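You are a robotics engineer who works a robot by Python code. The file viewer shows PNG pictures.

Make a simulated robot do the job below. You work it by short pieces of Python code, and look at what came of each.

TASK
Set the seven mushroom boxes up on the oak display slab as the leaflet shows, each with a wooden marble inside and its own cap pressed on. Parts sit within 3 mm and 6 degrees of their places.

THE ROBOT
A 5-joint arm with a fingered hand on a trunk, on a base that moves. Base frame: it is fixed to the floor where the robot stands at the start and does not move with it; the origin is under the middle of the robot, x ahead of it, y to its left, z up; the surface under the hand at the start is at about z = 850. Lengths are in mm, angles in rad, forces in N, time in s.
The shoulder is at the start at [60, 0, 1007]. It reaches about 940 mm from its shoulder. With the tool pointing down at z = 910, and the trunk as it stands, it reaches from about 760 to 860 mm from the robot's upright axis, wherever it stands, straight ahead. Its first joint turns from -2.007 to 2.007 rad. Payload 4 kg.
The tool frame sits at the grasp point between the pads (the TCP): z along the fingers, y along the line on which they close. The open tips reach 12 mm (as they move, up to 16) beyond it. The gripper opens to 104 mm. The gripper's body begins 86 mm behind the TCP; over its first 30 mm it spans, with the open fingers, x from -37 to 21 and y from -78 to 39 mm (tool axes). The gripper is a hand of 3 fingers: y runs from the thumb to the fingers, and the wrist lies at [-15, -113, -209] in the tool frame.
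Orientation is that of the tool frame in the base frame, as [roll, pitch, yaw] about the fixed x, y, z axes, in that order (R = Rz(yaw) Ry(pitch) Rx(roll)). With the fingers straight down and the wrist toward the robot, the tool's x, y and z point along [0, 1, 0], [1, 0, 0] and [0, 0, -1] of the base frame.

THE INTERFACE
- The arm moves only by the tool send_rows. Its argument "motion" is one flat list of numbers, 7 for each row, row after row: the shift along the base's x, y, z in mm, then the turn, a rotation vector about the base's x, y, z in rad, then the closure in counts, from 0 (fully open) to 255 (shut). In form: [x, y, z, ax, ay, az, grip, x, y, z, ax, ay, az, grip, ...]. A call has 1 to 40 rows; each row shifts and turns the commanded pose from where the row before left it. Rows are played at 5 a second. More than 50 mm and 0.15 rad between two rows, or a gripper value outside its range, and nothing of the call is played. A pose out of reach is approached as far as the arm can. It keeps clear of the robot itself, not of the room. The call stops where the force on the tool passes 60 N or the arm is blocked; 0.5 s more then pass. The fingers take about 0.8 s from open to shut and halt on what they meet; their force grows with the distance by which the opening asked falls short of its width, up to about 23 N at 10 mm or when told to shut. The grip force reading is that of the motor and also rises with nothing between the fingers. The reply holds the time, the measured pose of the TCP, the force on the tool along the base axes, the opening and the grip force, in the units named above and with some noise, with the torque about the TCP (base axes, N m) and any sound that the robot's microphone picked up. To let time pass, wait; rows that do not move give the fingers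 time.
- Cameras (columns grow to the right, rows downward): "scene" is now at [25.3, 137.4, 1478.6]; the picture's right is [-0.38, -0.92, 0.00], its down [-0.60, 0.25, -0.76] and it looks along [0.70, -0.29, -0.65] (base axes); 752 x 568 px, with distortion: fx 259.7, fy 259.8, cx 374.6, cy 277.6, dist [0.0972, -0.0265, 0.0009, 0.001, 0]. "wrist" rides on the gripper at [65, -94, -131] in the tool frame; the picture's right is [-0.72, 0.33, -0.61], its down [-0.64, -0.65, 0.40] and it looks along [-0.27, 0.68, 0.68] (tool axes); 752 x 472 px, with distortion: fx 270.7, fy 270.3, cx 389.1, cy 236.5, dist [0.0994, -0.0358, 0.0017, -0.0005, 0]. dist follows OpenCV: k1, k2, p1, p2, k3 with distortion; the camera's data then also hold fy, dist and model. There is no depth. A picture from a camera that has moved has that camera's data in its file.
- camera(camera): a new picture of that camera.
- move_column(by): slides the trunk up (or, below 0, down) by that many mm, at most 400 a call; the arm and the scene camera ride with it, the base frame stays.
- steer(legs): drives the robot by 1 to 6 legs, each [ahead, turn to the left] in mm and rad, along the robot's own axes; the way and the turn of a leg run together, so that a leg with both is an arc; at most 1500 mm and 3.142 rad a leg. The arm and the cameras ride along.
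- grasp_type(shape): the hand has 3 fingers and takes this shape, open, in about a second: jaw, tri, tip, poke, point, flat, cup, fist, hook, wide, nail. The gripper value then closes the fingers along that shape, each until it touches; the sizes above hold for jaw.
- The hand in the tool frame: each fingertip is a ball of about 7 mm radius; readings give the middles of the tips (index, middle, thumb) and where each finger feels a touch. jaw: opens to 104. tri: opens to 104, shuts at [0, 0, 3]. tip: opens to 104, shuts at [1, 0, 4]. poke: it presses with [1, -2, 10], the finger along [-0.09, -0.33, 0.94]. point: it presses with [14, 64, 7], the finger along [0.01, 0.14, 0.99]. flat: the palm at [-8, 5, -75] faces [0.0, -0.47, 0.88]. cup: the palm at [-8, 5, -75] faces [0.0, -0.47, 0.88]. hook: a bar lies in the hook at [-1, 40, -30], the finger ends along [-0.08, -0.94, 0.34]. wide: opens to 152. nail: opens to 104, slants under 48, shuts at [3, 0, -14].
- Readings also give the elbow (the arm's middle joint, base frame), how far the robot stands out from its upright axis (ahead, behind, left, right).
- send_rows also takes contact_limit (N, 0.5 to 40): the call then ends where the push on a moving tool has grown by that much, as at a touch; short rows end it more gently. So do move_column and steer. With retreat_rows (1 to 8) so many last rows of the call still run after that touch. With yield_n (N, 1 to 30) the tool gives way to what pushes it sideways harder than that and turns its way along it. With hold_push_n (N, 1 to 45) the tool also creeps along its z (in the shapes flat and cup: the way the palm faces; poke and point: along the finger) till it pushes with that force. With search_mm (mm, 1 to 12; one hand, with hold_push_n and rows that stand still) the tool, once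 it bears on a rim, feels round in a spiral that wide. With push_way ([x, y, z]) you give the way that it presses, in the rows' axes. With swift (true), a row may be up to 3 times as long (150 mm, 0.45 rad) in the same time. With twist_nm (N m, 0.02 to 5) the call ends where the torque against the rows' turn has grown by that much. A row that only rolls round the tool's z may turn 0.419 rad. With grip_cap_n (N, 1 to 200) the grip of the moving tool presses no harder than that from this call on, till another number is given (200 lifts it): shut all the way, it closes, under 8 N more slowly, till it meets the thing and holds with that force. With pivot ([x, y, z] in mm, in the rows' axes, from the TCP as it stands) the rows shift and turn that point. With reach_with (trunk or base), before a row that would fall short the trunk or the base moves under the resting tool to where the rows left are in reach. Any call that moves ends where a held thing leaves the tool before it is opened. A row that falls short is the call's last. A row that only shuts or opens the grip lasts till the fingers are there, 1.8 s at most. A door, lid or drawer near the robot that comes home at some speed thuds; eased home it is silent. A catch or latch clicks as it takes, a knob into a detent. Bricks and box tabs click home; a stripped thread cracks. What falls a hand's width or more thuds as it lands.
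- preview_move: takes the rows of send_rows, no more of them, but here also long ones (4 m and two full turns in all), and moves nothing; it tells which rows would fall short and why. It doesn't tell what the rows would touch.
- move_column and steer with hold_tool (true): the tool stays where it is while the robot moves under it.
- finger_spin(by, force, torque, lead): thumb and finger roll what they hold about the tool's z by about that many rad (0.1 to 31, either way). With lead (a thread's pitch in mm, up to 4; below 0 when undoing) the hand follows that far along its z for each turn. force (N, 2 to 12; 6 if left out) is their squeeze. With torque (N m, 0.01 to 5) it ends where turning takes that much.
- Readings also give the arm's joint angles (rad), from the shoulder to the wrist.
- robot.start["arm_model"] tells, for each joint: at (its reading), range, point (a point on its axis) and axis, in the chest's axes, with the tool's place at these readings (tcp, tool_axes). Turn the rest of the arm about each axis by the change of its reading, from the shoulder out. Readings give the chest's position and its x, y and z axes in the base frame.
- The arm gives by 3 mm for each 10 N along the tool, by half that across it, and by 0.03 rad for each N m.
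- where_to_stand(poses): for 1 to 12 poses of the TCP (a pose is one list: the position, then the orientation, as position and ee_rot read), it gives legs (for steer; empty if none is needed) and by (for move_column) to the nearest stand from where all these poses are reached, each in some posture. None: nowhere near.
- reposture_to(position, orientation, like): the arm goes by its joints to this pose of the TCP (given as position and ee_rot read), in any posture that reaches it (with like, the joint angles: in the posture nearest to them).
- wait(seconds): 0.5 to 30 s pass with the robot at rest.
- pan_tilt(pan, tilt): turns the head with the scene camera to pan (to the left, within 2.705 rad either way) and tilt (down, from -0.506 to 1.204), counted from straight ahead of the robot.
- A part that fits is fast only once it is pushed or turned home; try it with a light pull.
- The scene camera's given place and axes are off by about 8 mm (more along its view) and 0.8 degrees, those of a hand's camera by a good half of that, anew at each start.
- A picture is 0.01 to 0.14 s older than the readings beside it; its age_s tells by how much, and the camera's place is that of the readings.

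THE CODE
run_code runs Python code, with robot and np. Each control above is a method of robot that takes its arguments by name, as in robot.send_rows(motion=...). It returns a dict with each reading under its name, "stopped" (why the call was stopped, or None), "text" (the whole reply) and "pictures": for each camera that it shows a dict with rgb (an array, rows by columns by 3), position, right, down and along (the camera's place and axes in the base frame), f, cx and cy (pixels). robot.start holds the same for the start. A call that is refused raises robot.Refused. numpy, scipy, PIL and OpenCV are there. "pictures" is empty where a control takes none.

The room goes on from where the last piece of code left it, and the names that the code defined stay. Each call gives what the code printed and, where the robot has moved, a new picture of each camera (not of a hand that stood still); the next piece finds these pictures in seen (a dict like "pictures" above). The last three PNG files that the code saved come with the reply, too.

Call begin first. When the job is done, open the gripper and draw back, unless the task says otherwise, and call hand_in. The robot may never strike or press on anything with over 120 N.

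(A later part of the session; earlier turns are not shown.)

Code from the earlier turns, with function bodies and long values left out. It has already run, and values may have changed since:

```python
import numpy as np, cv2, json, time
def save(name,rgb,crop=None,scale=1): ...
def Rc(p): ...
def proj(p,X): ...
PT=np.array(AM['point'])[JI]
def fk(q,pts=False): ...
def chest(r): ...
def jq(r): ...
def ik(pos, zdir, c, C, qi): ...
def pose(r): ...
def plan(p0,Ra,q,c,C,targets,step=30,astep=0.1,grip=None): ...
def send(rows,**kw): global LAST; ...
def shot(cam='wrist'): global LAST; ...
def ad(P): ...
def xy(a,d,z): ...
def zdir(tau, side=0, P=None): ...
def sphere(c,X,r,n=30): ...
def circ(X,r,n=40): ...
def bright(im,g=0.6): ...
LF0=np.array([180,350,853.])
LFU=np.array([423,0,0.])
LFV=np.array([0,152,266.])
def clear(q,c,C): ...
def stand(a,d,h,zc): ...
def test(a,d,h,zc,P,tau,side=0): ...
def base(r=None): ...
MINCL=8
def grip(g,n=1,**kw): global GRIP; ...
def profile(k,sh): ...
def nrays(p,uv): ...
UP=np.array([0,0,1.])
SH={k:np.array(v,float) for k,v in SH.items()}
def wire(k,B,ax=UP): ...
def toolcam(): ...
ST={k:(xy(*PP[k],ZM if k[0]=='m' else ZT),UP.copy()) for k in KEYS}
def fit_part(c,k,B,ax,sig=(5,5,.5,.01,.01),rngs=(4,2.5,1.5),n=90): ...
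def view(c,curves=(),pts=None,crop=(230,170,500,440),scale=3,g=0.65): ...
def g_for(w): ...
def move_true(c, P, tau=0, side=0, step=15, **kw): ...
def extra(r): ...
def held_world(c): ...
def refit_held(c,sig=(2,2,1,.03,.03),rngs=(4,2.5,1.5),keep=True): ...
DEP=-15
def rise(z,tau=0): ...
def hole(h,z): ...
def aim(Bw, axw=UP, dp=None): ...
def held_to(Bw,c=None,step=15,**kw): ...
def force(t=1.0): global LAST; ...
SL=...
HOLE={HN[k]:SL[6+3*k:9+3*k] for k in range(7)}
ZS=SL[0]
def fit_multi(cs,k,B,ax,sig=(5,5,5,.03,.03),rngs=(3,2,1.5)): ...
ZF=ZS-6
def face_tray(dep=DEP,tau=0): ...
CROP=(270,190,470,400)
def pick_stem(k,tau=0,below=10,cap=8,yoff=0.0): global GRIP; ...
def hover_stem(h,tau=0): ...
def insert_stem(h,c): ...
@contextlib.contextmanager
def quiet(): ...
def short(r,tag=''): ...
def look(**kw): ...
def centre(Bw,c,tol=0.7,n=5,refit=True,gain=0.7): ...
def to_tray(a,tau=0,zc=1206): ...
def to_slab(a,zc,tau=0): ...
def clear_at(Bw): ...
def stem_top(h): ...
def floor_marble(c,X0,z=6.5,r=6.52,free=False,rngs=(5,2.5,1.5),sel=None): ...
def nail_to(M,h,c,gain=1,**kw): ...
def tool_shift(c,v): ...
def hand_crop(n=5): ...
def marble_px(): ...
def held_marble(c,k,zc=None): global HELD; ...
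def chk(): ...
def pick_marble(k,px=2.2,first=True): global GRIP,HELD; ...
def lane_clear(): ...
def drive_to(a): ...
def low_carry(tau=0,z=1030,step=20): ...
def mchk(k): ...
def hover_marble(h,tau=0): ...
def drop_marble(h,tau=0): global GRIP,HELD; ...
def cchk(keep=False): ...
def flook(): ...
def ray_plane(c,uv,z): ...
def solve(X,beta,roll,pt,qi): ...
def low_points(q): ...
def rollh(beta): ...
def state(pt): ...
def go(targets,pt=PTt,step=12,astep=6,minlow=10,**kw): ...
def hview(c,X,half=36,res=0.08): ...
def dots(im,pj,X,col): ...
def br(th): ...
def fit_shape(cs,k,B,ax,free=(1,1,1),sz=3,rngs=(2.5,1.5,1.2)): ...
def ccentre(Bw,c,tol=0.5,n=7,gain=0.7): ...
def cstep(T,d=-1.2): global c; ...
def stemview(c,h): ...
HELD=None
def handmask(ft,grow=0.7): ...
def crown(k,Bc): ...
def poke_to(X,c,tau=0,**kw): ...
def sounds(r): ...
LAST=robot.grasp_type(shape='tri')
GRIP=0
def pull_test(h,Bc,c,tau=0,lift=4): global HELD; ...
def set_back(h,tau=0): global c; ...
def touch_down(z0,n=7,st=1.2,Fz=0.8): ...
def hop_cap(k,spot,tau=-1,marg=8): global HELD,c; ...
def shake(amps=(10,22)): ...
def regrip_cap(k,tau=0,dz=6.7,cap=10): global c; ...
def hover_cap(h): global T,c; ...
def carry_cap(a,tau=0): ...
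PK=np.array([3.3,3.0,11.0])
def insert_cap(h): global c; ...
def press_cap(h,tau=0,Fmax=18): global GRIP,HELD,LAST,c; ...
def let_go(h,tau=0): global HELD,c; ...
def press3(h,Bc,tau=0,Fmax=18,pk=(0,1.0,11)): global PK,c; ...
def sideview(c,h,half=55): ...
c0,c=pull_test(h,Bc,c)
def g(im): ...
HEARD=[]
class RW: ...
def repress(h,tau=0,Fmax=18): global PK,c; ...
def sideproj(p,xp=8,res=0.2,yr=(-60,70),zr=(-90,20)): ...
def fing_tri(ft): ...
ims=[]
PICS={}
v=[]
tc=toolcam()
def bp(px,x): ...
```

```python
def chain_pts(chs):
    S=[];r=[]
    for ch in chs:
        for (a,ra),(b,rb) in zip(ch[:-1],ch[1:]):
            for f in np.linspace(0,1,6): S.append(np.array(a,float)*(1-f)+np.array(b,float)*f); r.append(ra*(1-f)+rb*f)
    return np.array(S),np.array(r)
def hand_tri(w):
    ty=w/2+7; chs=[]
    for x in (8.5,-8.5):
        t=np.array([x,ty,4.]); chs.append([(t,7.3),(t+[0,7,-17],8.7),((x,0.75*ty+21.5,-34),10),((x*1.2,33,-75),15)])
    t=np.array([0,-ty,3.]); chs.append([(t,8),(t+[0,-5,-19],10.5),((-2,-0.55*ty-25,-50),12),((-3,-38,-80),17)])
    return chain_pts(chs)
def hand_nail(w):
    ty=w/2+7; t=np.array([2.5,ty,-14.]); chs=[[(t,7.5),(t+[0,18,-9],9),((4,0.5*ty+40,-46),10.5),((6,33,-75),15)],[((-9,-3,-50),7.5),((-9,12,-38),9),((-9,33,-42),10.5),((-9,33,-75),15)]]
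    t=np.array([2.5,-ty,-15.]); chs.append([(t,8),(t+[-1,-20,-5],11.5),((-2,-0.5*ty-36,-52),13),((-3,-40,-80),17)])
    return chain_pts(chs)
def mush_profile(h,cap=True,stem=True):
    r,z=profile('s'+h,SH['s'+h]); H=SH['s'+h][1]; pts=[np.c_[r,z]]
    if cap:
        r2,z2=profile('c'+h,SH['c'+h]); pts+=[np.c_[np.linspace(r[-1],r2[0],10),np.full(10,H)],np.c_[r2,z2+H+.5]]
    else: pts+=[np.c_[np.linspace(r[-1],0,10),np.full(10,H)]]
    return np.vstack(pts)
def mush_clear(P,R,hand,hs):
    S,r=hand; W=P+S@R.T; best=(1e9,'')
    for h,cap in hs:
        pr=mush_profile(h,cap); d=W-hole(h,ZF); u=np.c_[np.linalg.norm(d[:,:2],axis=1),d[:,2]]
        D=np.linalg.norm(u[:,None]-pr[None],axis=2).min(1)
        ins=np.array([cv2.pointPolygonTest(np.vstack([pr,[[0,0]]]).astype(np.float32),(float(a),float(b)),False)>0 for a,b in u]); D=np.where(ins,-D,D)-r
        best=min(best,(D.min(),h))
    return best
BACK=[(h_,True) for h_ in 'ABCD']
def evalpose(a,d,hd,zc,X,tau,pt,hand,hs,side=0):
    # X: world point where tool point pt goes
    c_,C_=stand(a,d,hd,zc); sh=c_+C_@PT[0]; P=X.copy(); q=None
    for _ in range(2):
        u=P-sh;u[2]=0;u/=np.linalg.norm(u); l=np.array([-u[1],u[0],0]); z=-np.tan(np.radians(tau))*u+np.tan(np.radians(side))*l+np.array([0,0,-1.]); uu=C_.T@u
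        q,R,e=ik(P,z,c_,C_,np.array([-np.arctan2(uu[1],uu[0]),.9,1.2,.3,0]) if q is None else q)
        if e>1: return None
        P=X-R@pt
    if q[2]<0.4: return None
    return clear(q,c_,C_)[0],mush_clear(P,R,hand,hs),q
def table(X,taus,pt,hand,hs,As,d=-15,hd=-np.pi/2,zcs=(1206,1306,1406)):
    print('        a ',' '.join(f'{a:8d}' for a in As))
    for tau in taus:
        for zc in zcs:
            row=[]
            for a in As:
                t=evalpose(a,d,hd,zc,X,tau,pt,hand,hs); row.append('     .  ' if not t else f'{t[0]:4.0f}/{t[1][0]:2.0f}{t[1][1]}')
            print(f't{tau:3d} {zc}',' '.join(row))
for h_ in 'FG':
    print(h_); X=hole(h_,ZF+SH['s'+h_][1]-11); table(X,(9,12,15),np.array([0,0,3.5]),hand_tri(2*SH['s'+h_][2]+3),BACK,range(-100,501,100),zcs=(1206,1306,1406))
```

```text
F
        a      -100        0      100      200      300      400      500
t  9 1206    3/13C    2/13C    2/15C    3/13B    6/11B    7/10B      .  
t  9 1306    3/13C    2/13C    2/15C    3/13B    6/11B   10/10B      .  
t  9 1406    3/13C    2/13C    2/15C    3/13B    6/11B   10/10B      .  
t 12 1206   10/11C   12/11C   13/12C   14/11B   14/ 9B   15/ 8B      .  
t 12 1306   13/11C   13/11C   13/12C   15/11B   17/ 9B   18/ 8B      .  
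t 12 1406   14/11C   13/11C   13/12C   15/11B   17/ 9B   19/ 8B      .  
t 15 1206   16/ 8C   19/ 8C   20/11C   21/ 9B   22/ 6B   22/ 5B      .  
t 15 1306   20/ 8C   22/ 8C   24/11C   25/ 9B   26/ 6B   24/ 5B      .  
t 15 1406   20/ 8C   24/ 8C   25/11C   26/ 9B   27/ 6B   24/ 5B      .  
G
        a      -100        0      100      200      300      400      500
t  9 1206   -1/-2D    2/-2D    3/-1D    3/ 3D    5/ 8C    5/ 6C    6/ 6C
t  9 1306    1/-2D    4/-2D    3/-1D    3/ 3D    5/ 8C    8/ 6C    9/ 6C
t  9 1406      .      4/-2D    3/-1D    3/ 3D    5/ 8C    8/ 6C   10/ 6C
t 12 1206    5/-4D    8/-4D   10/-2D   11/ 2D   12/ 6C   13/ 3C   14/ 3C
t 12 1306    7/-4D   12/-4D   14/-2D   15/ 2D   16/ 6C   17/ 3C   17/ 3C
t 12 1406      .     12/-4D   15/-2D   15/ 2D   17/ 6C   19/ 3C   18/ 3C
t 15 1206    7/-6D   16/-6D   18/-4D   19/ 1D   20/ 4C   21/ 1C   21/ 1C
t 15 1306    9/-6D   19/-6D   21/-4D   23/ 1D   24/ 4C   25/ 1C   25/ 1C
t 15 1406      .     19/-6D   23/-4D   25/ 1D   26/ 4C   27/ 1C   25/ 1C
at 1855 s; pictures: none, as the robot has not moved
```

```python
for h_ in 'EF':
    print(h_,'from left'); X=hole(h_,ZF+SH['s'+h_][1]-11); table(X,(0,4,8),np.array([0,0,3.5]),hand_tri(2*SH['s'+h_][2]+3),BACK,range(-500,-99,100),d=-15,hd=-0.8,zcs=(1106,1206))
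print('E parallel'); X=hole('E',ZF+SH['sE'][1]-11); table(X,(0,4,8,12),np.array([0,0,3.5]),hand_tri(28),BACK,range(-400,201,100),zcs=(1206,1306))
for h_ in 'FG':
    print(h_,'cap'); X=hole(h_,ZF+SH['s'+h_][1]+4); table(X,(3,6,9),np.array([0,0,3.5]),hand_tri(2*SH['c'+h_][0]+3),BACK,range(100,501,100),zcs=(1306,))
    print(h_,'marble'); X=hole(h_,ZF+SH['s'+h_][1]+13); table(X,(6,9,12),np.array([2.5,-1,-14]),hand_nail(20),BACK,range(100,501,100),zcs=(1306,))
```

```text
E from left
        a      -500     -400     -300     -200     -100
t  0 1106      .     57/11B   47/11B   33/12B   17/11B
t  0 1206      .     57/11B   47/11B   33/12B   17/11B
t  4 1106      .     53/ 7B   44/ 8B   32/ 9B   19/ 7B
t  4 1206      .     53/ 7B   44/ 8B   32/ 9B   19/ 7B
t  8 1106      .        .     43/ 5B   34/ 5B   23/ 4B
t  8 1206      .        .     43/ 5B   34/ 5B   23/ 4B
F from left
        a      -500     -400     -300     -200     -100
t  0 1106      .        .    -17/19C  -24/20C  -27/20C
t  0 1206      .        .    -17/19C  -24/20C  -27/20C
t  4 1106      .        .     -7/16C  -11/17C  -14/17C
t  4 1206      .        .     -7/16C  -11/17C  -14/17C
t  8 1106      .        .     -5/14C   -2/14C   -0/14C
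t  8 1206      .        .     -1/14C    2/14C    0/14C
E parallel
        a      -400     -300     -200     -100        0      100      200
t  0 1206   52/11B   41/12B   28/11B   12/11B   -4/11A  -20/ 6A  -29/ 3A
t  0 1306      .     41/12B   28/11B   12/11B   -4/11A  -20/ 6A  -29/ 3A
t  4 1206      .     39/ 9B   27/ 8B   14/ 7B    2/ 8B   -9/ 5A  -13/ 1A
t  4 1306      .     39/ 9B   27/ 8B   14/ 7B    2/ 8B   -9/ 5A  -13/ 1A
t  8 1206      .     39/ 5B   30/ 4B   20/ 4B   12/ 5B    5/ 3A    1/-1A
t  8 1306      .     39/ 5B   30/ 4B   20/ 4B   12/ 5B    5/ 3A    4/-1A
t 12 1206      .     43/ 1B   36/ 1B   28/ 0B   21/ 2B   15/ 1A   12/-4A
t 12 1306      .        .     36/ 1B   29/ 0B   24/ 2B   18/ 1A   15/-4A
F cap
        a       100      200      300      400      500
t  3 1306  -10/17C   -9/15B   -5/13B   -3/12B      .  
t  6 1306    1/15C    2/13B    6/10B    2/10B      .  
t  9 1306   12/13C   13/11B   12/ 8B    6/ 7B      .  
F marble
        a       100      200      300      400      500
t  6 1306   -5/19C   -4/17B   -1/12B    3/ 9B      .  
t  9 1306    5/17C    7/15B    9/ 9B   10/ 6B      .  
t 12 1306   16/15C   17/13B   19/ 7B   14/ 4B      .  
G cap
        a       100      200      300      400      500
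t  3 1306   -8/ 4D   -8/ 7D   -7/11C   -5/ 9C   -1/ 8C
t  6 1306    3/ 3D    2/ 6D    4/ 9C    6/ 7C    7/ 6C
t  9 1306   13/ 1D   13/ 4D   15/ 7C   17/ 4C   12/ 3C
G marble
        a       100      200      300      400      500
t  6 1306   -5/ 8D   -5/12D   -4/12C   -0/ 7C    4/ 4C
t  9 1306    6/ 6D    6/11D    7/ 9C   10/ 4C   14/ 2C
t 12 1306   16/ 5D   17/ 9D   18/ 8C   22/ 2C   20/-1C
at 1855 s; pictures: none, as the robot has not moved
```

```python
k='sE'; grip(g_for(2*SH[k][2]+18),2)
to_tray(988); face_tray(DEP); print(base()); pick_stem(k,0,10)
```

```text
base [974.03 -13.95  -1.56]
[cl 439] ad[1467.5, 430.1, 1227.2] t 1873.1 z 1227.2 F [-0.2, -0.8, 0.7] open 41.7 gf 0.0  
steer [[0.0, 1.561]] -> [976.371, -17.294, 0.003]  [631.7, -353.8, 1227.3] 1877.2
[cl 93] ad[973.4, 665.0, 1198.2] t 1881.1 z 1198.2 F [-0.5, -0.1, -0.9] open 41.7 gf 0.2  
[976.37 -17.29   0.  ]
[cl 332] ad[989.7, 812.9, 963.8] t 1883.1 z 963.8 F [0.0, -0.8, 0.2] open 41.7 gf 0.0  
  look [989.7, 812.5, 963.1] dp [-0.0, 0.0, -1.0] (150, 0.73) F [0.19, -0.14, 0.08]
  seen [-0.  -0.6  0.5] (120, 0.64)
[cl 343] ad[988.5, 809.5, 927.6] t 1884.5 z 927.6 F [-0.5, -0.3, 0.5] open 41.7 gf 0.1  
  look [988.3, 809.6, 927.0] dp [0.1, 0.4, -1.0] (133, 0.74) F [0.08, -0.19, -0.04]
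[cl 339] ad[988.1, 808.0, 904.1] t 1886.9 z 904.1 F [-0.8, 0.4, 0.9] open 41.7 gf 0.0  
  look [988.8, 809.1, 902.8] dp [1.2, -0.3, -1.4] (116, 0.77) F [0.13, 0.0, 0.07]
  look [988.9, 810.2, 903.6] dp [-1.2, 0.2, -1.3] (125, 0.79) F [0.53, -0.21, 0.03]
 t 1890.4 z 905.0 F [0.16, 0.05, 0.15] open 18.6 gf 8.2  
fingertips: [[8.9, 16.7, 3.5], [-9.2, 15.7, 3.7], [0.0, -16.9, 4.0]]
  look [988.9, 810.1, 903.6] dp [-1.3, 0.2, -1.2] (73, 0.78) F [-0.06, -0.38, -0.36]
  gripped [-0.1  0.4  0.1] [-0.01  0.02  1.  ] (38, 0.46)
  held sE [ 0.5  0.6 34.8] [ 0.01  0.02 -1.  ]
[cl 341] ad[989.0, 811.3, 916.7] t 1891.6 z 916.7 F [0.3, 0.3, 0.4] open 19.2 gf 7.5  
  look [988.8, 810.4, 915.2] dp [-1.1, -0.0, -1.3] (73, 0.78) F [0.08, 0.13, 0.17]
  fit (38, 0.44) base [988.1 810.8 880.5] axis [-0.01  0.02  1.  ]
  held sE [ 0.6  0.5 34.7] [ 0.01  0.02 -1.  ]
[cl 362] ad[987.4, 810.3, 1020.2] t 1893.4 z 1020.2 F [0.3, -0.5, -0.7] open 19.2 gf 8.2
at 1893 s; pictures: scene, wrist, a.png
```

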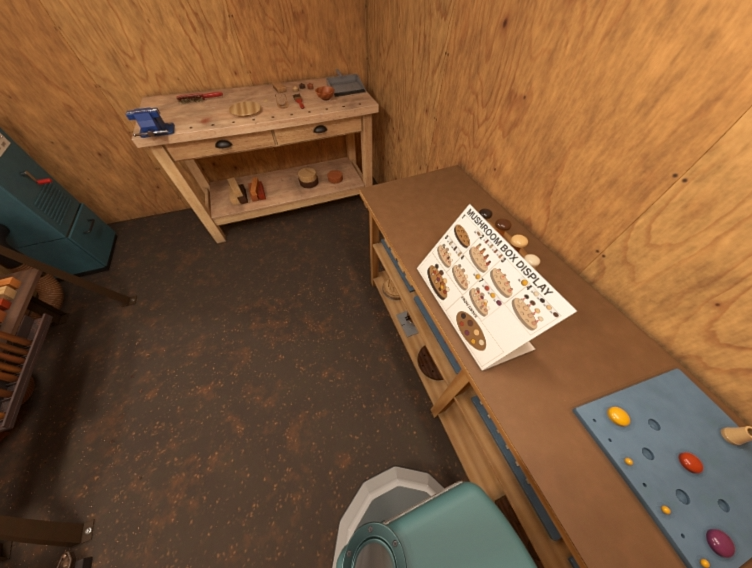

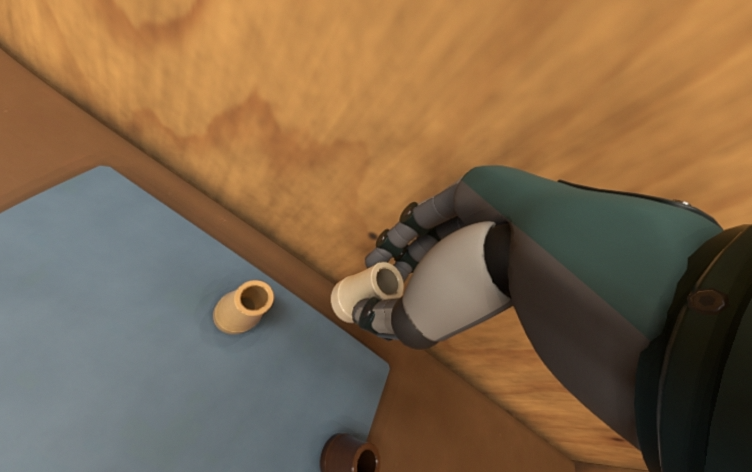

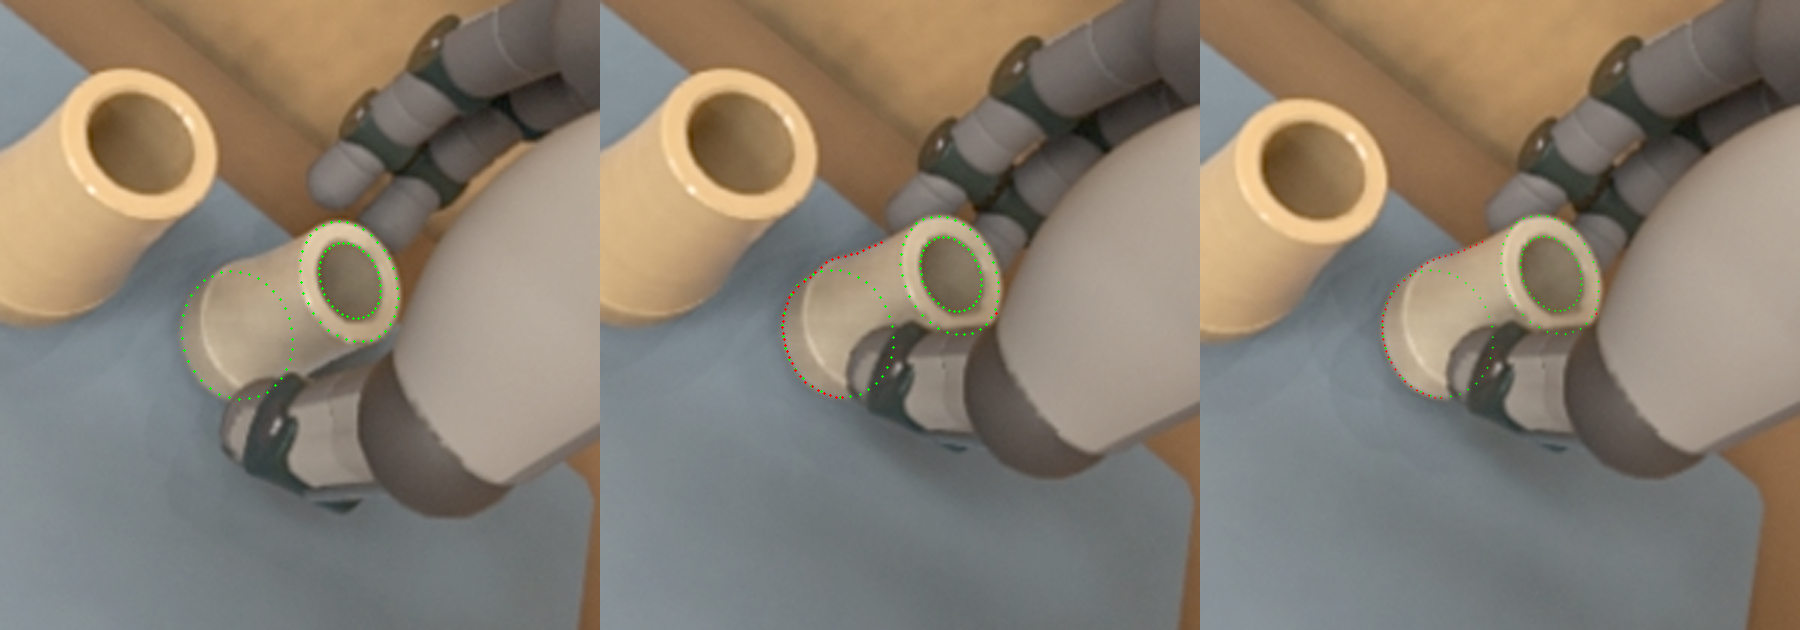

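```python
MINM=1.5; SKIPM=[]
def hand_now(w=None):
    w=(LAST['opening'] if w is None else w)
    return hand_nail(max(w,10)) if LAST['shape']=='nail' else hand_tri(w+3)
def others():
    return [(h_,'c'+h_ in ST and ad(ST['c'+h_][0])[0]<640) for h_ in 'ABCDEFG' if 's'+h_ in ST and ad(ST['s'+h_][0])[0]<640 and h_ not in SKIPM]
def run_targets(T,verbose=True,step=45,check=True,**kw):
    r=LAST;p0,Ra=pose(r);c,C=chest(r);q=jq(r);rows=[];mc=(1e9,'');mm=(999,'')
    for X,z in T:
        pa=p0.copy(); rw,q=plan(p0,Ra,q,c,C,[(X,z)],step,0.12); rows+=rw; p0=np.array(X,float); Ra=C@fk(q)[1]; mc=min(mc,clear(q,c,C))
        for f in (0.33,0.66,1):
            Y=pa+(p0-pa)*f
            if ad(Y)[0]<500 and Y[2]<1010: mm=min(mm,mush_clear(Y,Ra,hand_now(),others()))
    if check and mc[0]<MINCL: raise RuntimeError(f'leaflet clearance {mc}')
    if check and mm[0]<MINM: raise RuntimeError(f'mushroom clearance {mm}')
    r=send(rows,**kw)
    if verbose: short(r,f'[cl {mc[0]:.0f} m {mm[0]:.0f}{mm[1]}] ad{ad(r["position"]).round(1).tolist()}')
    return r
def clr():
    P,R=pose(LAST); a=clear(jq(LAST),*chest(LAST)); b=mush_clear(P,R,hand_now(),others()); return f'leaflet {a[0]:.0f} {a[1]}, mushrooms {b[0]:.0f}{b[1]}'
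h='E'; SKIPM=['E']; to_slab(-280,1206); c=hover_stem(h,0); print(clear_at(hole(h,ZF-1))[:2],clr())
```

```text
base [-275.38  -15.51   -1.57] open 18.9
[cl 117 m 999] ad[138.7, 625.3, 1204.0] t 1921.7 z 1204.0 F [0.2, -0.2, -0.4] open 18.9 gf 7.6  
[cl 43 m 49B] ad[143.1, 625.3, 1008.4] t 1923.8 z 1008.4 F [0.3, -0.1, -0.1] open 17.7 gf 5.5  
  look [141.9, 625.5, 1008.8] dp [-0.0, 1.2, 0.0] (165, 0.49) F [-0.16, -0.29, -0.11]
[cl 36 m 21B] ad[135.3, 622.8, 946.9] t 1927.3 z 946.9 F [0.1, 0.6, 0.1] open 17.7 gf 5.3  
  look [135.1, 623.1, 946.4] dp [-0.1, 0.3, -0.7] (107, 0.56) F [-0.14, 0.12, 0.02]
  fit (21, 0.33) base [135.6 624.5 911.8] axis [ 0.01 -0.    1.  ]
   model [134.9 624.6 911.7]
   err [-3.  -1.3 14.5] held [-0.1  0.8 34.7] [ 0.    0.02 -1.  ]
   err [ 0.4 -0.1 -0.6] held [ 0.1  1.  34.7] [ 0.    0.02 -1.  ]
((np.float64(39.65810692447103), 'wrist'), array([-1.3,  0.2])) leaflet 37 roll, mushrooms 16B
at 1929 s; pictures: scene, wrist, a.png
```

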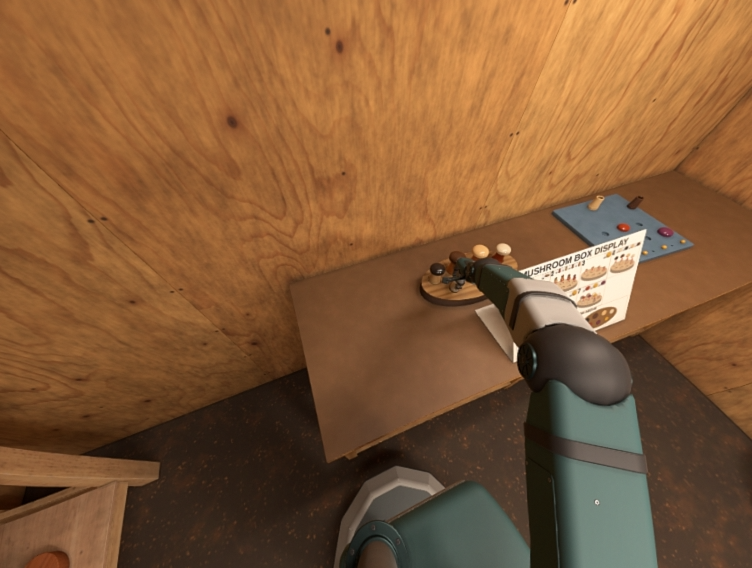

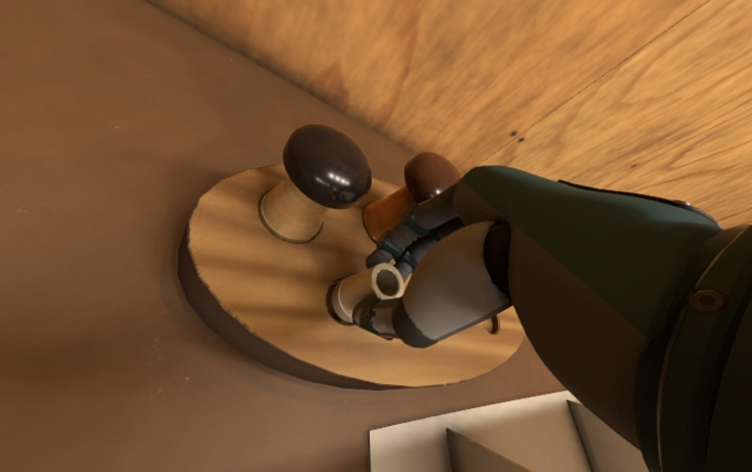

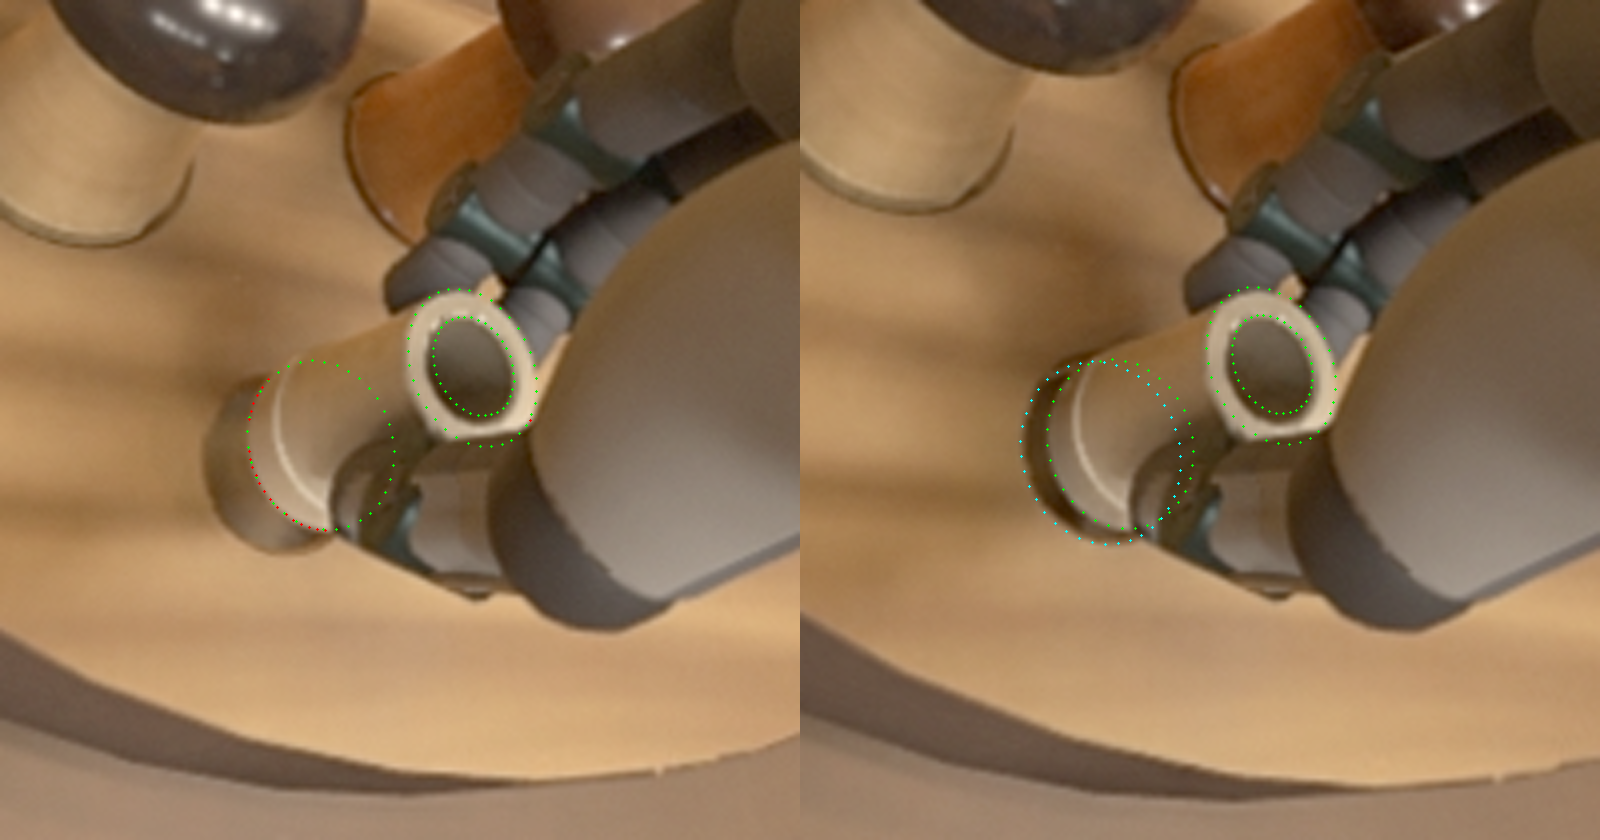

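```python
def release_front(h,tau=0,extra_w=7):
    global HELD,c
    k=HELD[0]
    grip(g_for(2*SH[k][2]+1),2); grip(g_for(2*SH[k][2]+extra_w),2); HELD=None; ST[k]=(hole(h,ZF),UP.copy()); print(clr(),LAST['opening'],extra(LAST))
    c1=look(); P=c1['P']+[0,0,30]; move_true(c1,P,tau,step=8); c2=look()
    P=c2['P']+[0,0,45]; move_true(c2,P,tau); c3=look(); c=c3
    Bf,ax,q=fit_multi([c1,c2,c3],k,hole(h,ZF),UP); print('STANDS',ad(Bf-hole(h,ZF)).round(1),ad(ax).round(3),q)
    Bf,ax,q=fit_multi([c1,c2,c3],k,hole(h,ZF),UP,sig=(5,5,.5,.002,.002)); ST[k]=(Bf,UP.copy()); print('upright',ad(Bf-hole(h,ZF)).round(1),q)
    save('a.png',np.hstack([view(c2,[wire(k,Bf)],None,(250,190,450,400),4),view(c3,[wire(k,Bf)],None,(220,200,420,410),4)]))
ok=insert_stem(h,c); print(ok)
if ok: release_front(h,0)
```

```text
base z 894.8 [-0.23 -0.57 -0.11] [-0.01, 0.0, 0.02] 17.7
    base z 894.1 [ 0.01 -0.17 -0.16] [-0.01, 0.02, -0.01] 17.2
    base z 893.6 [-0.2   0.04  1.5 ] [0.02, 0.03, 0.04] 17.1
    base z 890.5 [-0.19  0.05  0.12] [0.04, -0.02, 0.01] 18.7
    base z 888.5 [-0.38  0.36 -0.03] [0.05, 0.02, 0.0] 17.3
    base z 886.0 [-0.7   0.12  0.06] [0.04, 0.03, -0.03] 17.3
    base z 884.9 [0.05 0.7  2.1 ] [-0.01, -0.01, -0.01] 19.4
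True
leaflet 38 wrist, mushrooms 12B 30.6 ['fingertips: [[7.5, 22.4, 3.8], [-9.1, 23.0, 3.8], [-0.2, -23.8, 3.1]]', "joints allow a turn about the tool's z of: [0.0, 0.0]"]
  look [138.1, 624.2, 920.4] dp [0.2, 1.5, -0.1] (83, 0.51) F [-0.15, 0.02, -0.08]
[cl 36 m 11B] ad[140.4, 625.3, 951.2] t 1941.5 z 951.2 F [-0.1, -0.4, -0.1] open 30.6 gf 0.0  
  look [138.4, 624.5, 950.6] dp [-1.2, 1.7, -0.6] (88, 0.45) F [-0.07, 0.05, 0.45]
[cl 42 m 23B] ad[138.6, 624.6, 996.7] t 1942.9 z 996.7 F [-0.5, -0.3, 0.4] open 30.6 gf 0.1  
  look [138.1, 624.4, 995.9] dp [-0.5, 0.5, -0.4] (91, 0.36) F [0.03, 0.06, 0.18]
STANDS [1.  0.8 1.3] [-0.03 -0.03  1.  ] (161, 0.58, [0.81, 0.76, 0.82, 1.49, 1.45])
upright [ 0.2 -0.2  0.3] (163, 0.7, [0.27, 0.27, 0.44, 0.2, 0.2])
at 1943 s; pictures: scene, wrist, a.png
```

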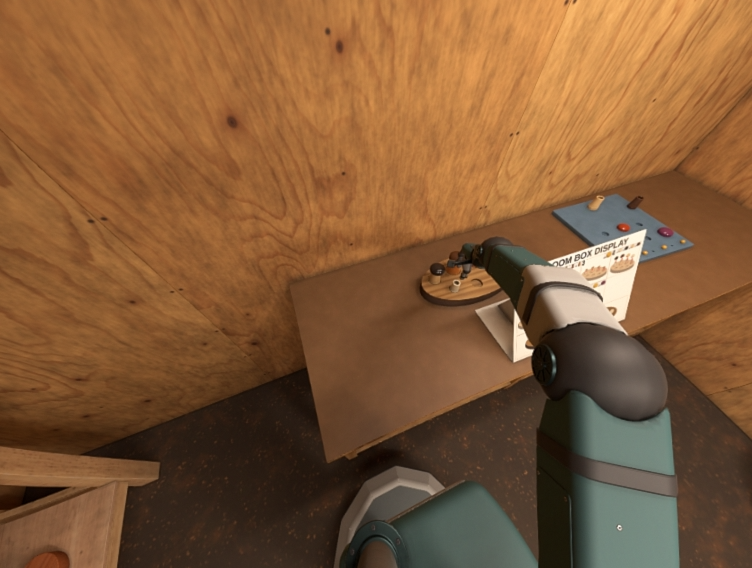

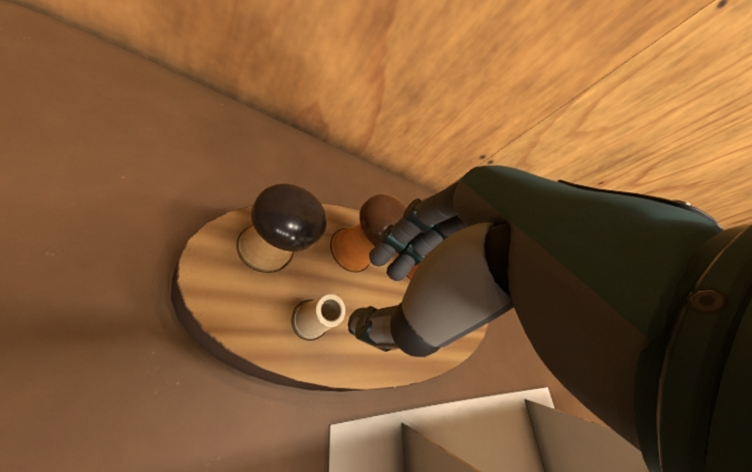

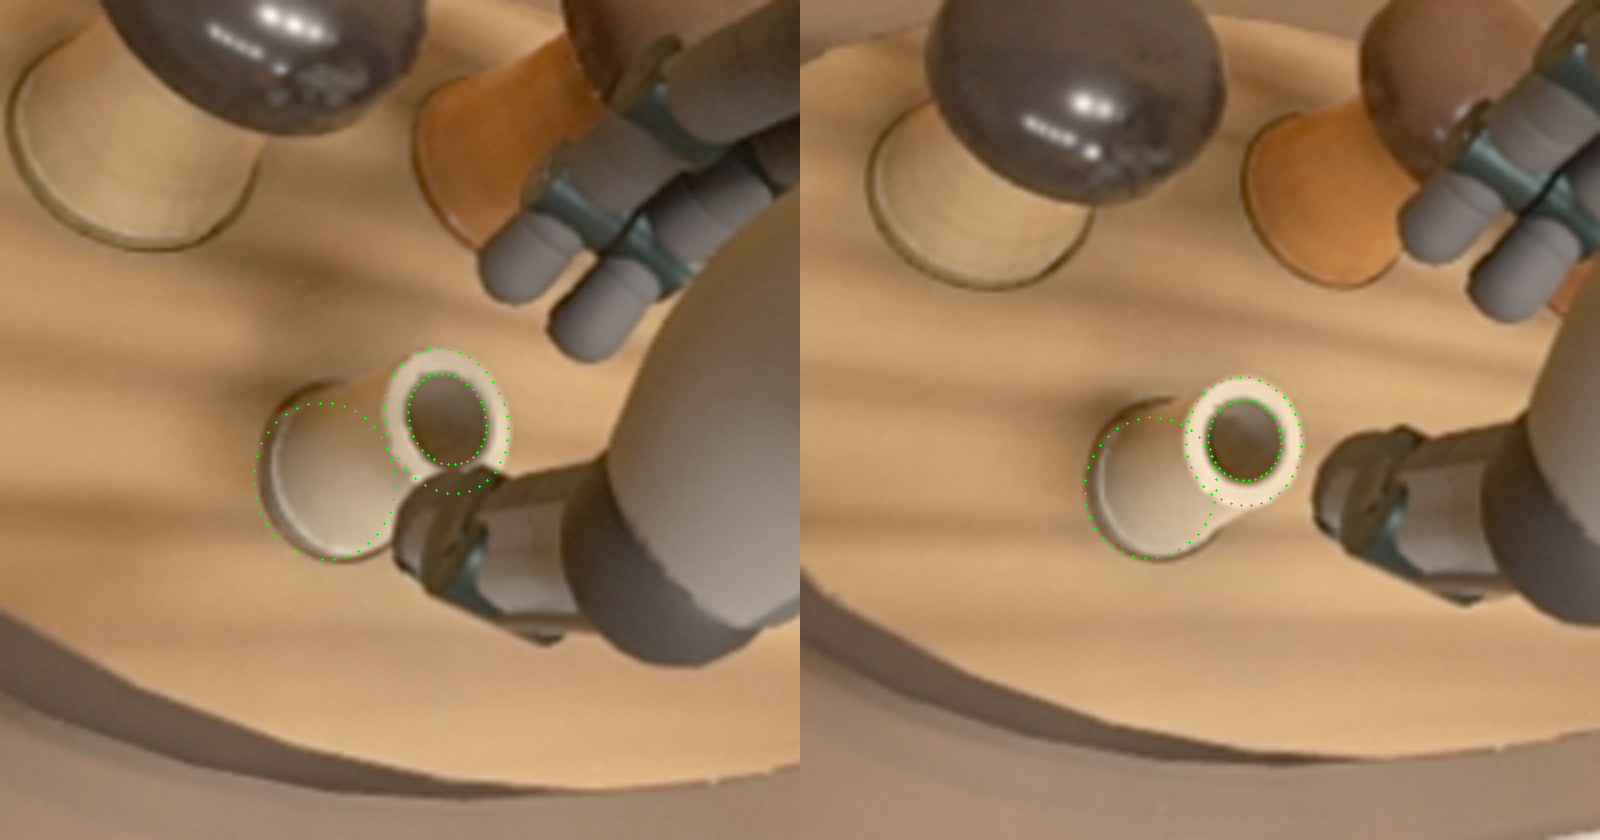

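```python
SKIPM=[]; rise(1100); k='sF'; grip(g_for(2*SH[k][2]+18),2)
to_tray(938); face_tray(15,9); print(base())
P=ST[k][0]+UP*41; print(test(*base(),1206,P,9))
pick_stem(k,9,10); print(extra(LAST))
```

```text
[cl 87 m 999] ad[139.8, 626.3, 1102.1] t 1944.7 z 1102.1 F [1.0, -0.5, 0.6] open 30.8 gf 0.0  
base [930.93 -13.25  -1.58]
[cl 404 m 999] ad[1428.7, 425.1, 1229.3] t 1963.8 z 1229.3 F [0.2, 0.1, 0.1] open 43.9 gf 0.1  
steer [[0.0, 1.577]] -> [928.17, -14.21, -0.07]  [658.2, -331.6, 1230.5] 1967.7
steer [[29.21, 0.0]] -> [931.028, 14.197, -0.071]  [686.1, -322.8, 1228.7] 1968.8
[cl 101 m 999] ad[980.9, 691.6, 1199.7] t 1972.8 z 1199.7 F [1.4, 0.1, 0.2] open 43.9 gf 0.1  
[931.    14.1   -0.07]
(np.float64(300.2143808018982), 'fore', array([-0.05,  1.2 ,  0.94,  0.51, -0.01]))
[cl 316 m 999] ad[936.7, 801.4, 970.3] t 1975.1 z 970.3 F [-0.4, 0.2, 0.6] open 43.9 gf 0.1  
  look [936.8, 801.4, 970.2] dp [-0.1, -0.2, 0.4] (95, 0.64) F [-0.03, 0.11, 0.5]
  seen [ 0.1 -0.2  0.4] (126, 0.57)
[cl 307 m 999] ad[938.7, 803.2, 937.1] t 1976.7 z 937.1 F [0.9, -0.7, -0.3] open 43.9 gf 0.1  
  look [938.4, 803.2, 936.7] dp [-0.1, 0.3, -0.5] (71, 0.75) F [-0.11, -0.11, -0.08]
[cl 301 m 999] ad[937.7, 802.1, 911.4] t 1978.6 z 911.4 F [0.7, -0.6, 0.5] open 43.9 gf 0.0  
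  look [937.4, 801.9, 911.2] dp [-0.2, 0.3, -0.5] (57, 0.79) F [-0.03, -0.31, -0.18]
 t 1980.9 z 911.9 F [0.05, 0.01, 0.36] open 22.9 gf 5.4  
fingertips: [[9.4, 17.8, 3.8], [-8.5, 18.5, 4.4], [0.1, -19.5, 3.5]]
  look [937.0, 801.5, 911.8] dp [-0.8, 0.5, -0.1] (7, 0.29) F [0.03, -0.3, 0.29]
  gripped [-0.4 -0.5  0.1] [-0.01  0.02  1.  ] (49, 0.57)
  held sF [-0.5  6.3 42.5] [ 0.   -0.13 -0.99]
[cl 304 m 999] ad[937.3, 803.7, 923.2] t 1982.3 z 923.2 F [0.3, 0.0, 0.1] open 21.3 gf 7.0  
  look [938.3, 802.7, 923.0] dp [-0.5, -1.3, 0.1] (7, 0.26) F [0.32, -0.24, -0.34]
  fit (47, 0.42) base [938.8 801.9 880.1] axis [-0.01  0.03  1.  ]
  held sF [-0.3  5.9 42.5] [ 0.01 -0.13 -0.99]
[cl 330 m 999] ad[938.7, 804.7, 1020.0] t 1984.0 z 1020.0 F [-0.2, 0.2, -0.2] open 21.9 gf 7.3  
['fingertips: [[9.4, 17.8, 3.8], [-8.9, 17.3, 3.1], [-0.5, -18.6, 3.0]]', 'touch: [[6.6, 14.2, 4.9], [-7.1, 12.4, 4.9], [0.0, -14.5, 3.3]]', "joints allow a turn about the tool's z of: [0.0, 0.0]"]
at 1984 s; pictures: scene, wrist, a.png
```

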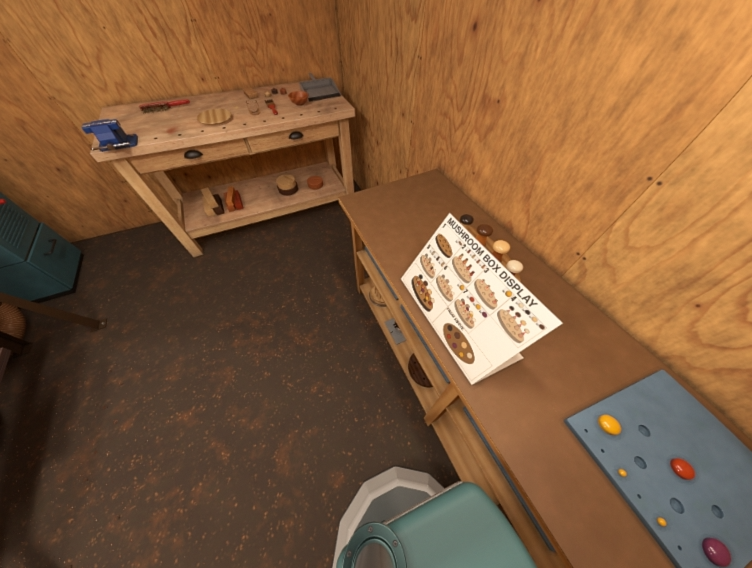

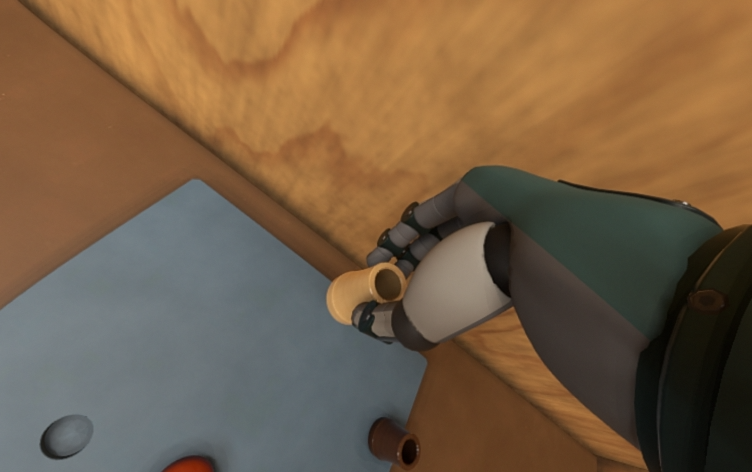

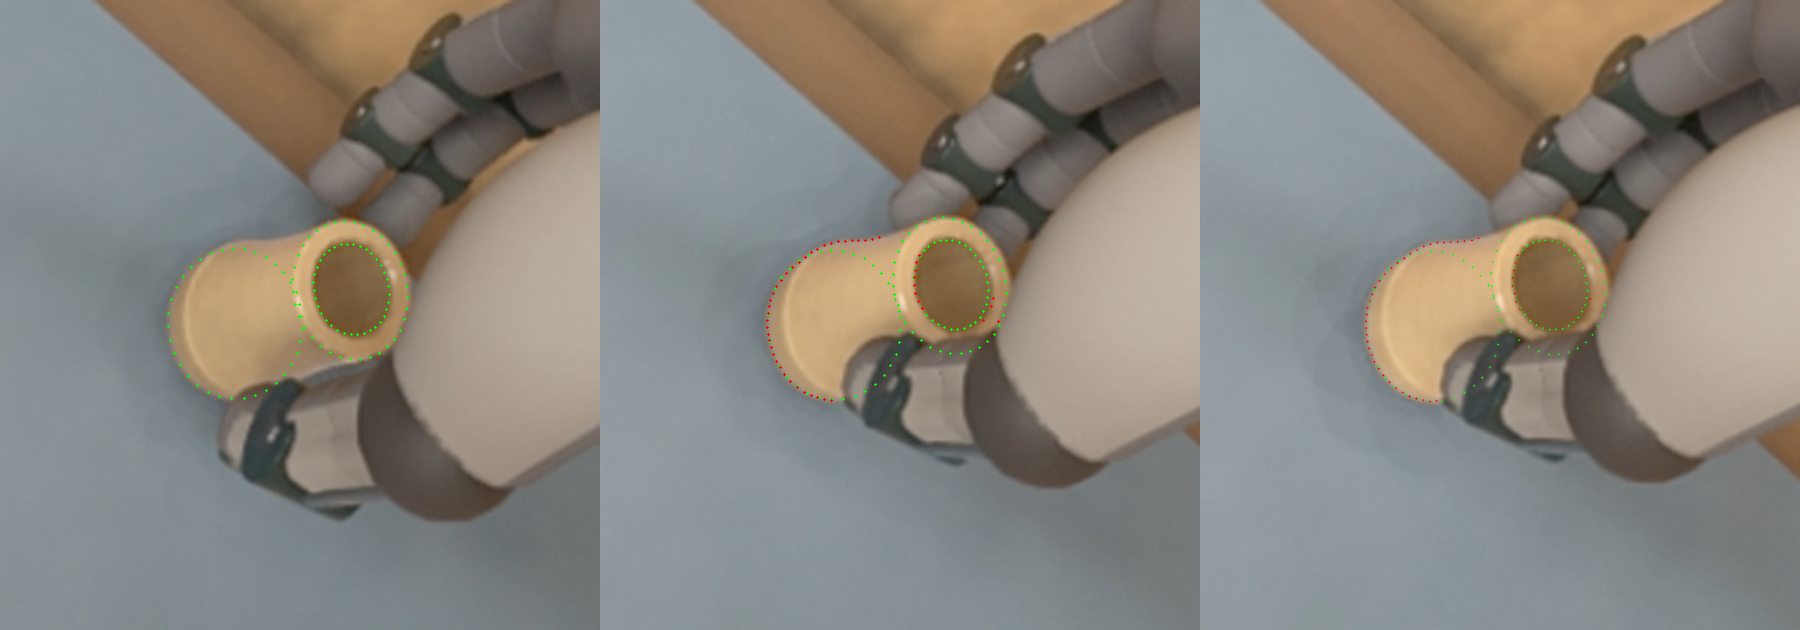

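```python
_aim=aim; TAUH=None
def aim(Bw,axw=UP,dp=None):
    if TAUH is None: return _aim(Bw,axw,dp)
    c_,C_=chest(LAST); Bw=Bw-(np.zeros(3) if dp is None else dp[:3]); P=np.array(Bw,float); q=jq(LAST)
    for _ in range(3):
        q,R,e=ik(P,zdir(TAUH,0,P),c_,C_,q); P=Bw-R@HELD[1]
    assert e<1
    return P,zdir(TAUH,0,P)
def endcheck(Bw,taus,w):
    global TAUH
    for TAUH in taus:
        P,z=aim(Bw); c_,C_=chest(LAST); q,R,e=ik(P,z,c_,C_,jq(LAST))
        print(TAUH,'leaflet %.0f %s'%clear(q,c_,C_),'mush %.0f %s'%mush_clear(P,R,hand_now(w),others()),'part tilt %.1f'%np.degrees(np.arccos((R@HELD[2])[2])))
h='F'; SKIPM=['F']; to_slab(190,1306,9)
c=flook(); _,_,v=refit_held(c,sig=(2,2,.7,.03,.03)); print(LAST['grip_force'])
endcheck(hole(h,ZF),(8,10,11,12,13),31); save('a.png',v)
```

```text
base [194.04 -12.13  -1.57] open 22.2
  fit (41, 0.66) base [ 258.   607.4 1188.7] axis [-0.02  0.06  1.  ]
  held sF [-1.5  5.4 42.3] [ 0.02 -0.1  -0.99]
8.1
8 leaflet -2 wrist mush 12 B part tilt 2.7
10 leaflet 7 wrist mush 10 B part tilt 4.6
11 leaflet 11 wrist mush 8 B part tilt 5.6
12 leaflet 16 wrist mush 7 B part tilt 6.6
13 leaflet 20 fore mush 6 B part tilt 7.5
at 2009 s; pictures: scene, wrist, a.png
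```

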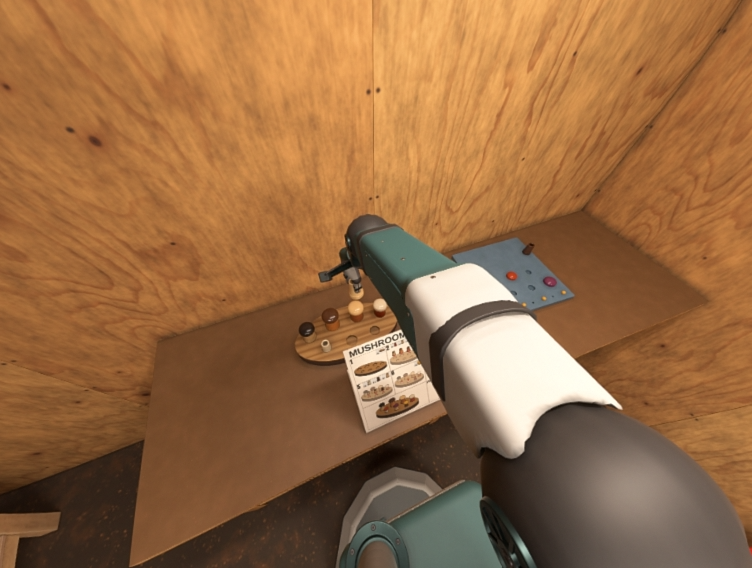

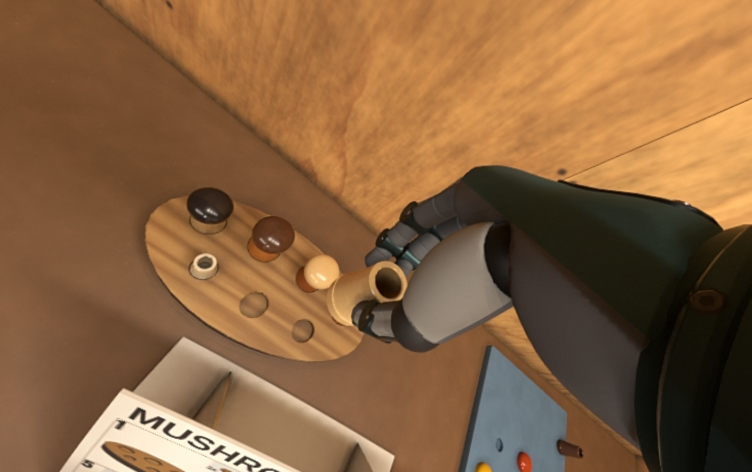

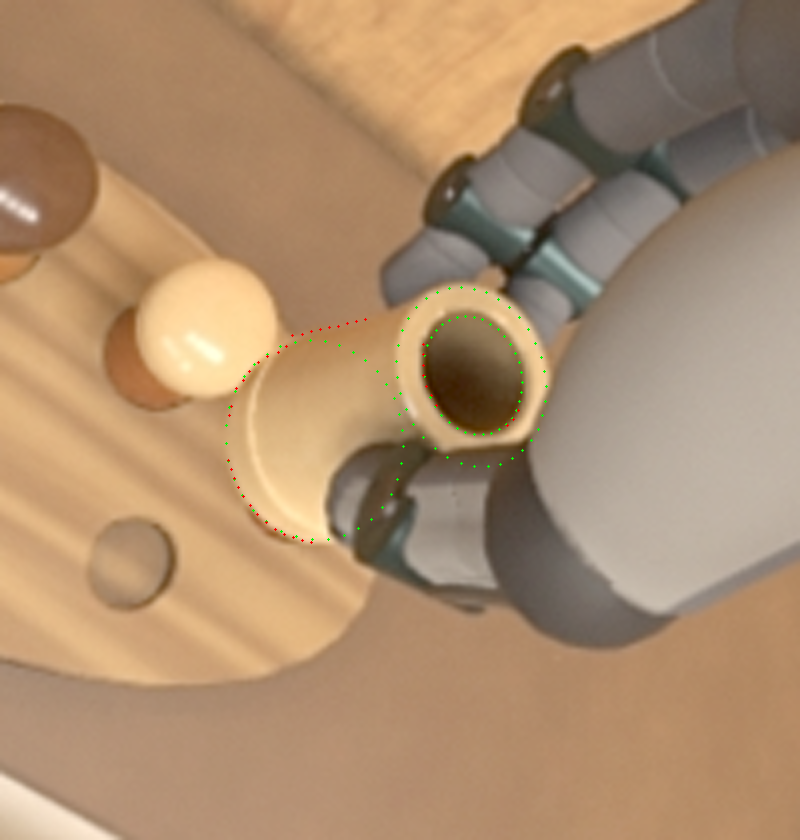

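```python
c=look(); E=np.array([xy(*(LF0+LFV+LFU*u)) for u in np.linspace(0,0.3,30)]+[xy(*(LF0+LFV*u)) for u in np.linspace(0.8,1,15)])
v0=view(c,[E],None,(40,330,290,472),3)
TAUH=11; held_to(hole(h,ZS+150),step=20); c=look(); E=np.array([xy(*(LF0+LFV+LFU*u)) for u in np.linspace(0,0.3,30)]+[xy(*(LF0+LFV*u)) for u in np.linspace(0.8,1,15)])
held_to(hole(h,ZS+70),c,step=15); c=look(); print(clr())
r=held_to(hole(h,ZS+20),c,step=10,contact_limit=4); assert not r['stopped']; c=look(); print(clr())
Bh,axh,v=refit_held(c,sig=(1.5,1.5,.3,.03,.03),rngs=(2.5,1.5))
c=centre(hole(h,ZS+6),c); print(clr())
v1=view(c,[wire(HELD[0],*held_world(c)),circ(hole(h,SL[27]),HOLE[h][2])],None,CROP,4)
save('b.png',v0); save('a.png',np.hstack([v,v1])); endcheck(hole(h,ZF+1),(11,),31)
```

```text
look [256.7, 608.2, 1231.5] dp [-0.4, -0.5, 0.2] (229, 0.49) F [-0.03, -0.11, -0.01]
[cl 50 m 999] ad[225.6, 621.4, 1082.8] t 2012.1 z 1082.8 F [0.3, 0.6, -0.1] open 22.4 gf 8.3  
  look [225.8, 622.0, 1083.5] dp [0.5, 0.1, 0.6] (223, 0.41) F [0.09, -0.12, -0.06]
[cl 44 m 45B] ad[224.0, 621.1, 1004.9] t 2014.2 z 1004.9 F [0.5, 0.3, 0.2] open 22.8 gf 8.2  
  look [223.9, 620.8, 1005.0] dp [-0.1, -0.0, -0.2] (185, 0.45) F [-0.08, -0.18, -0.21]
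leaflet 44 cam, mushrooms 46B
[cl 26 m 18B] ad[223.6, 621.6, 953.8] t 2017.2 z 953.8 F [0.7, -0.2, 0.1] open 23.5 gf 7.9  
  look [223.6, 620.7, 953.5] dp [-0.7, -0.4, -0.6] (167, 0.49) F [0.15, -0.17, -0.22]
leaflet 24 roll, mushrooms 16B
  fit (48, 0.55) base [224.6 617.6 911. ] axis [-0.01  0.11  0.99]
  held sF [-0.6  5.1 42.3] [-0.   -0.08 -1.  ]
   err [-2.2 -1.5 12.8] held [-0.6  5.1 42.3] [-0.   -0.08 -1.  ]
   err [ 2.4  0.7 -0.8] held [-0.6  5.1 42.3] [ 0.   -0.08 -1.  ]
   err [ 0.4 -0.2  0.6] held [-0.7  5.1 42.3] [-0.   -0.08 -1.  ]
leaflet 20 wrist, mushrooms 13B
11 leaflet 12 wrist mush 9 B part tilt 6.2
at 2020 s; pictures: scene, wrist, b.png, a.png
```

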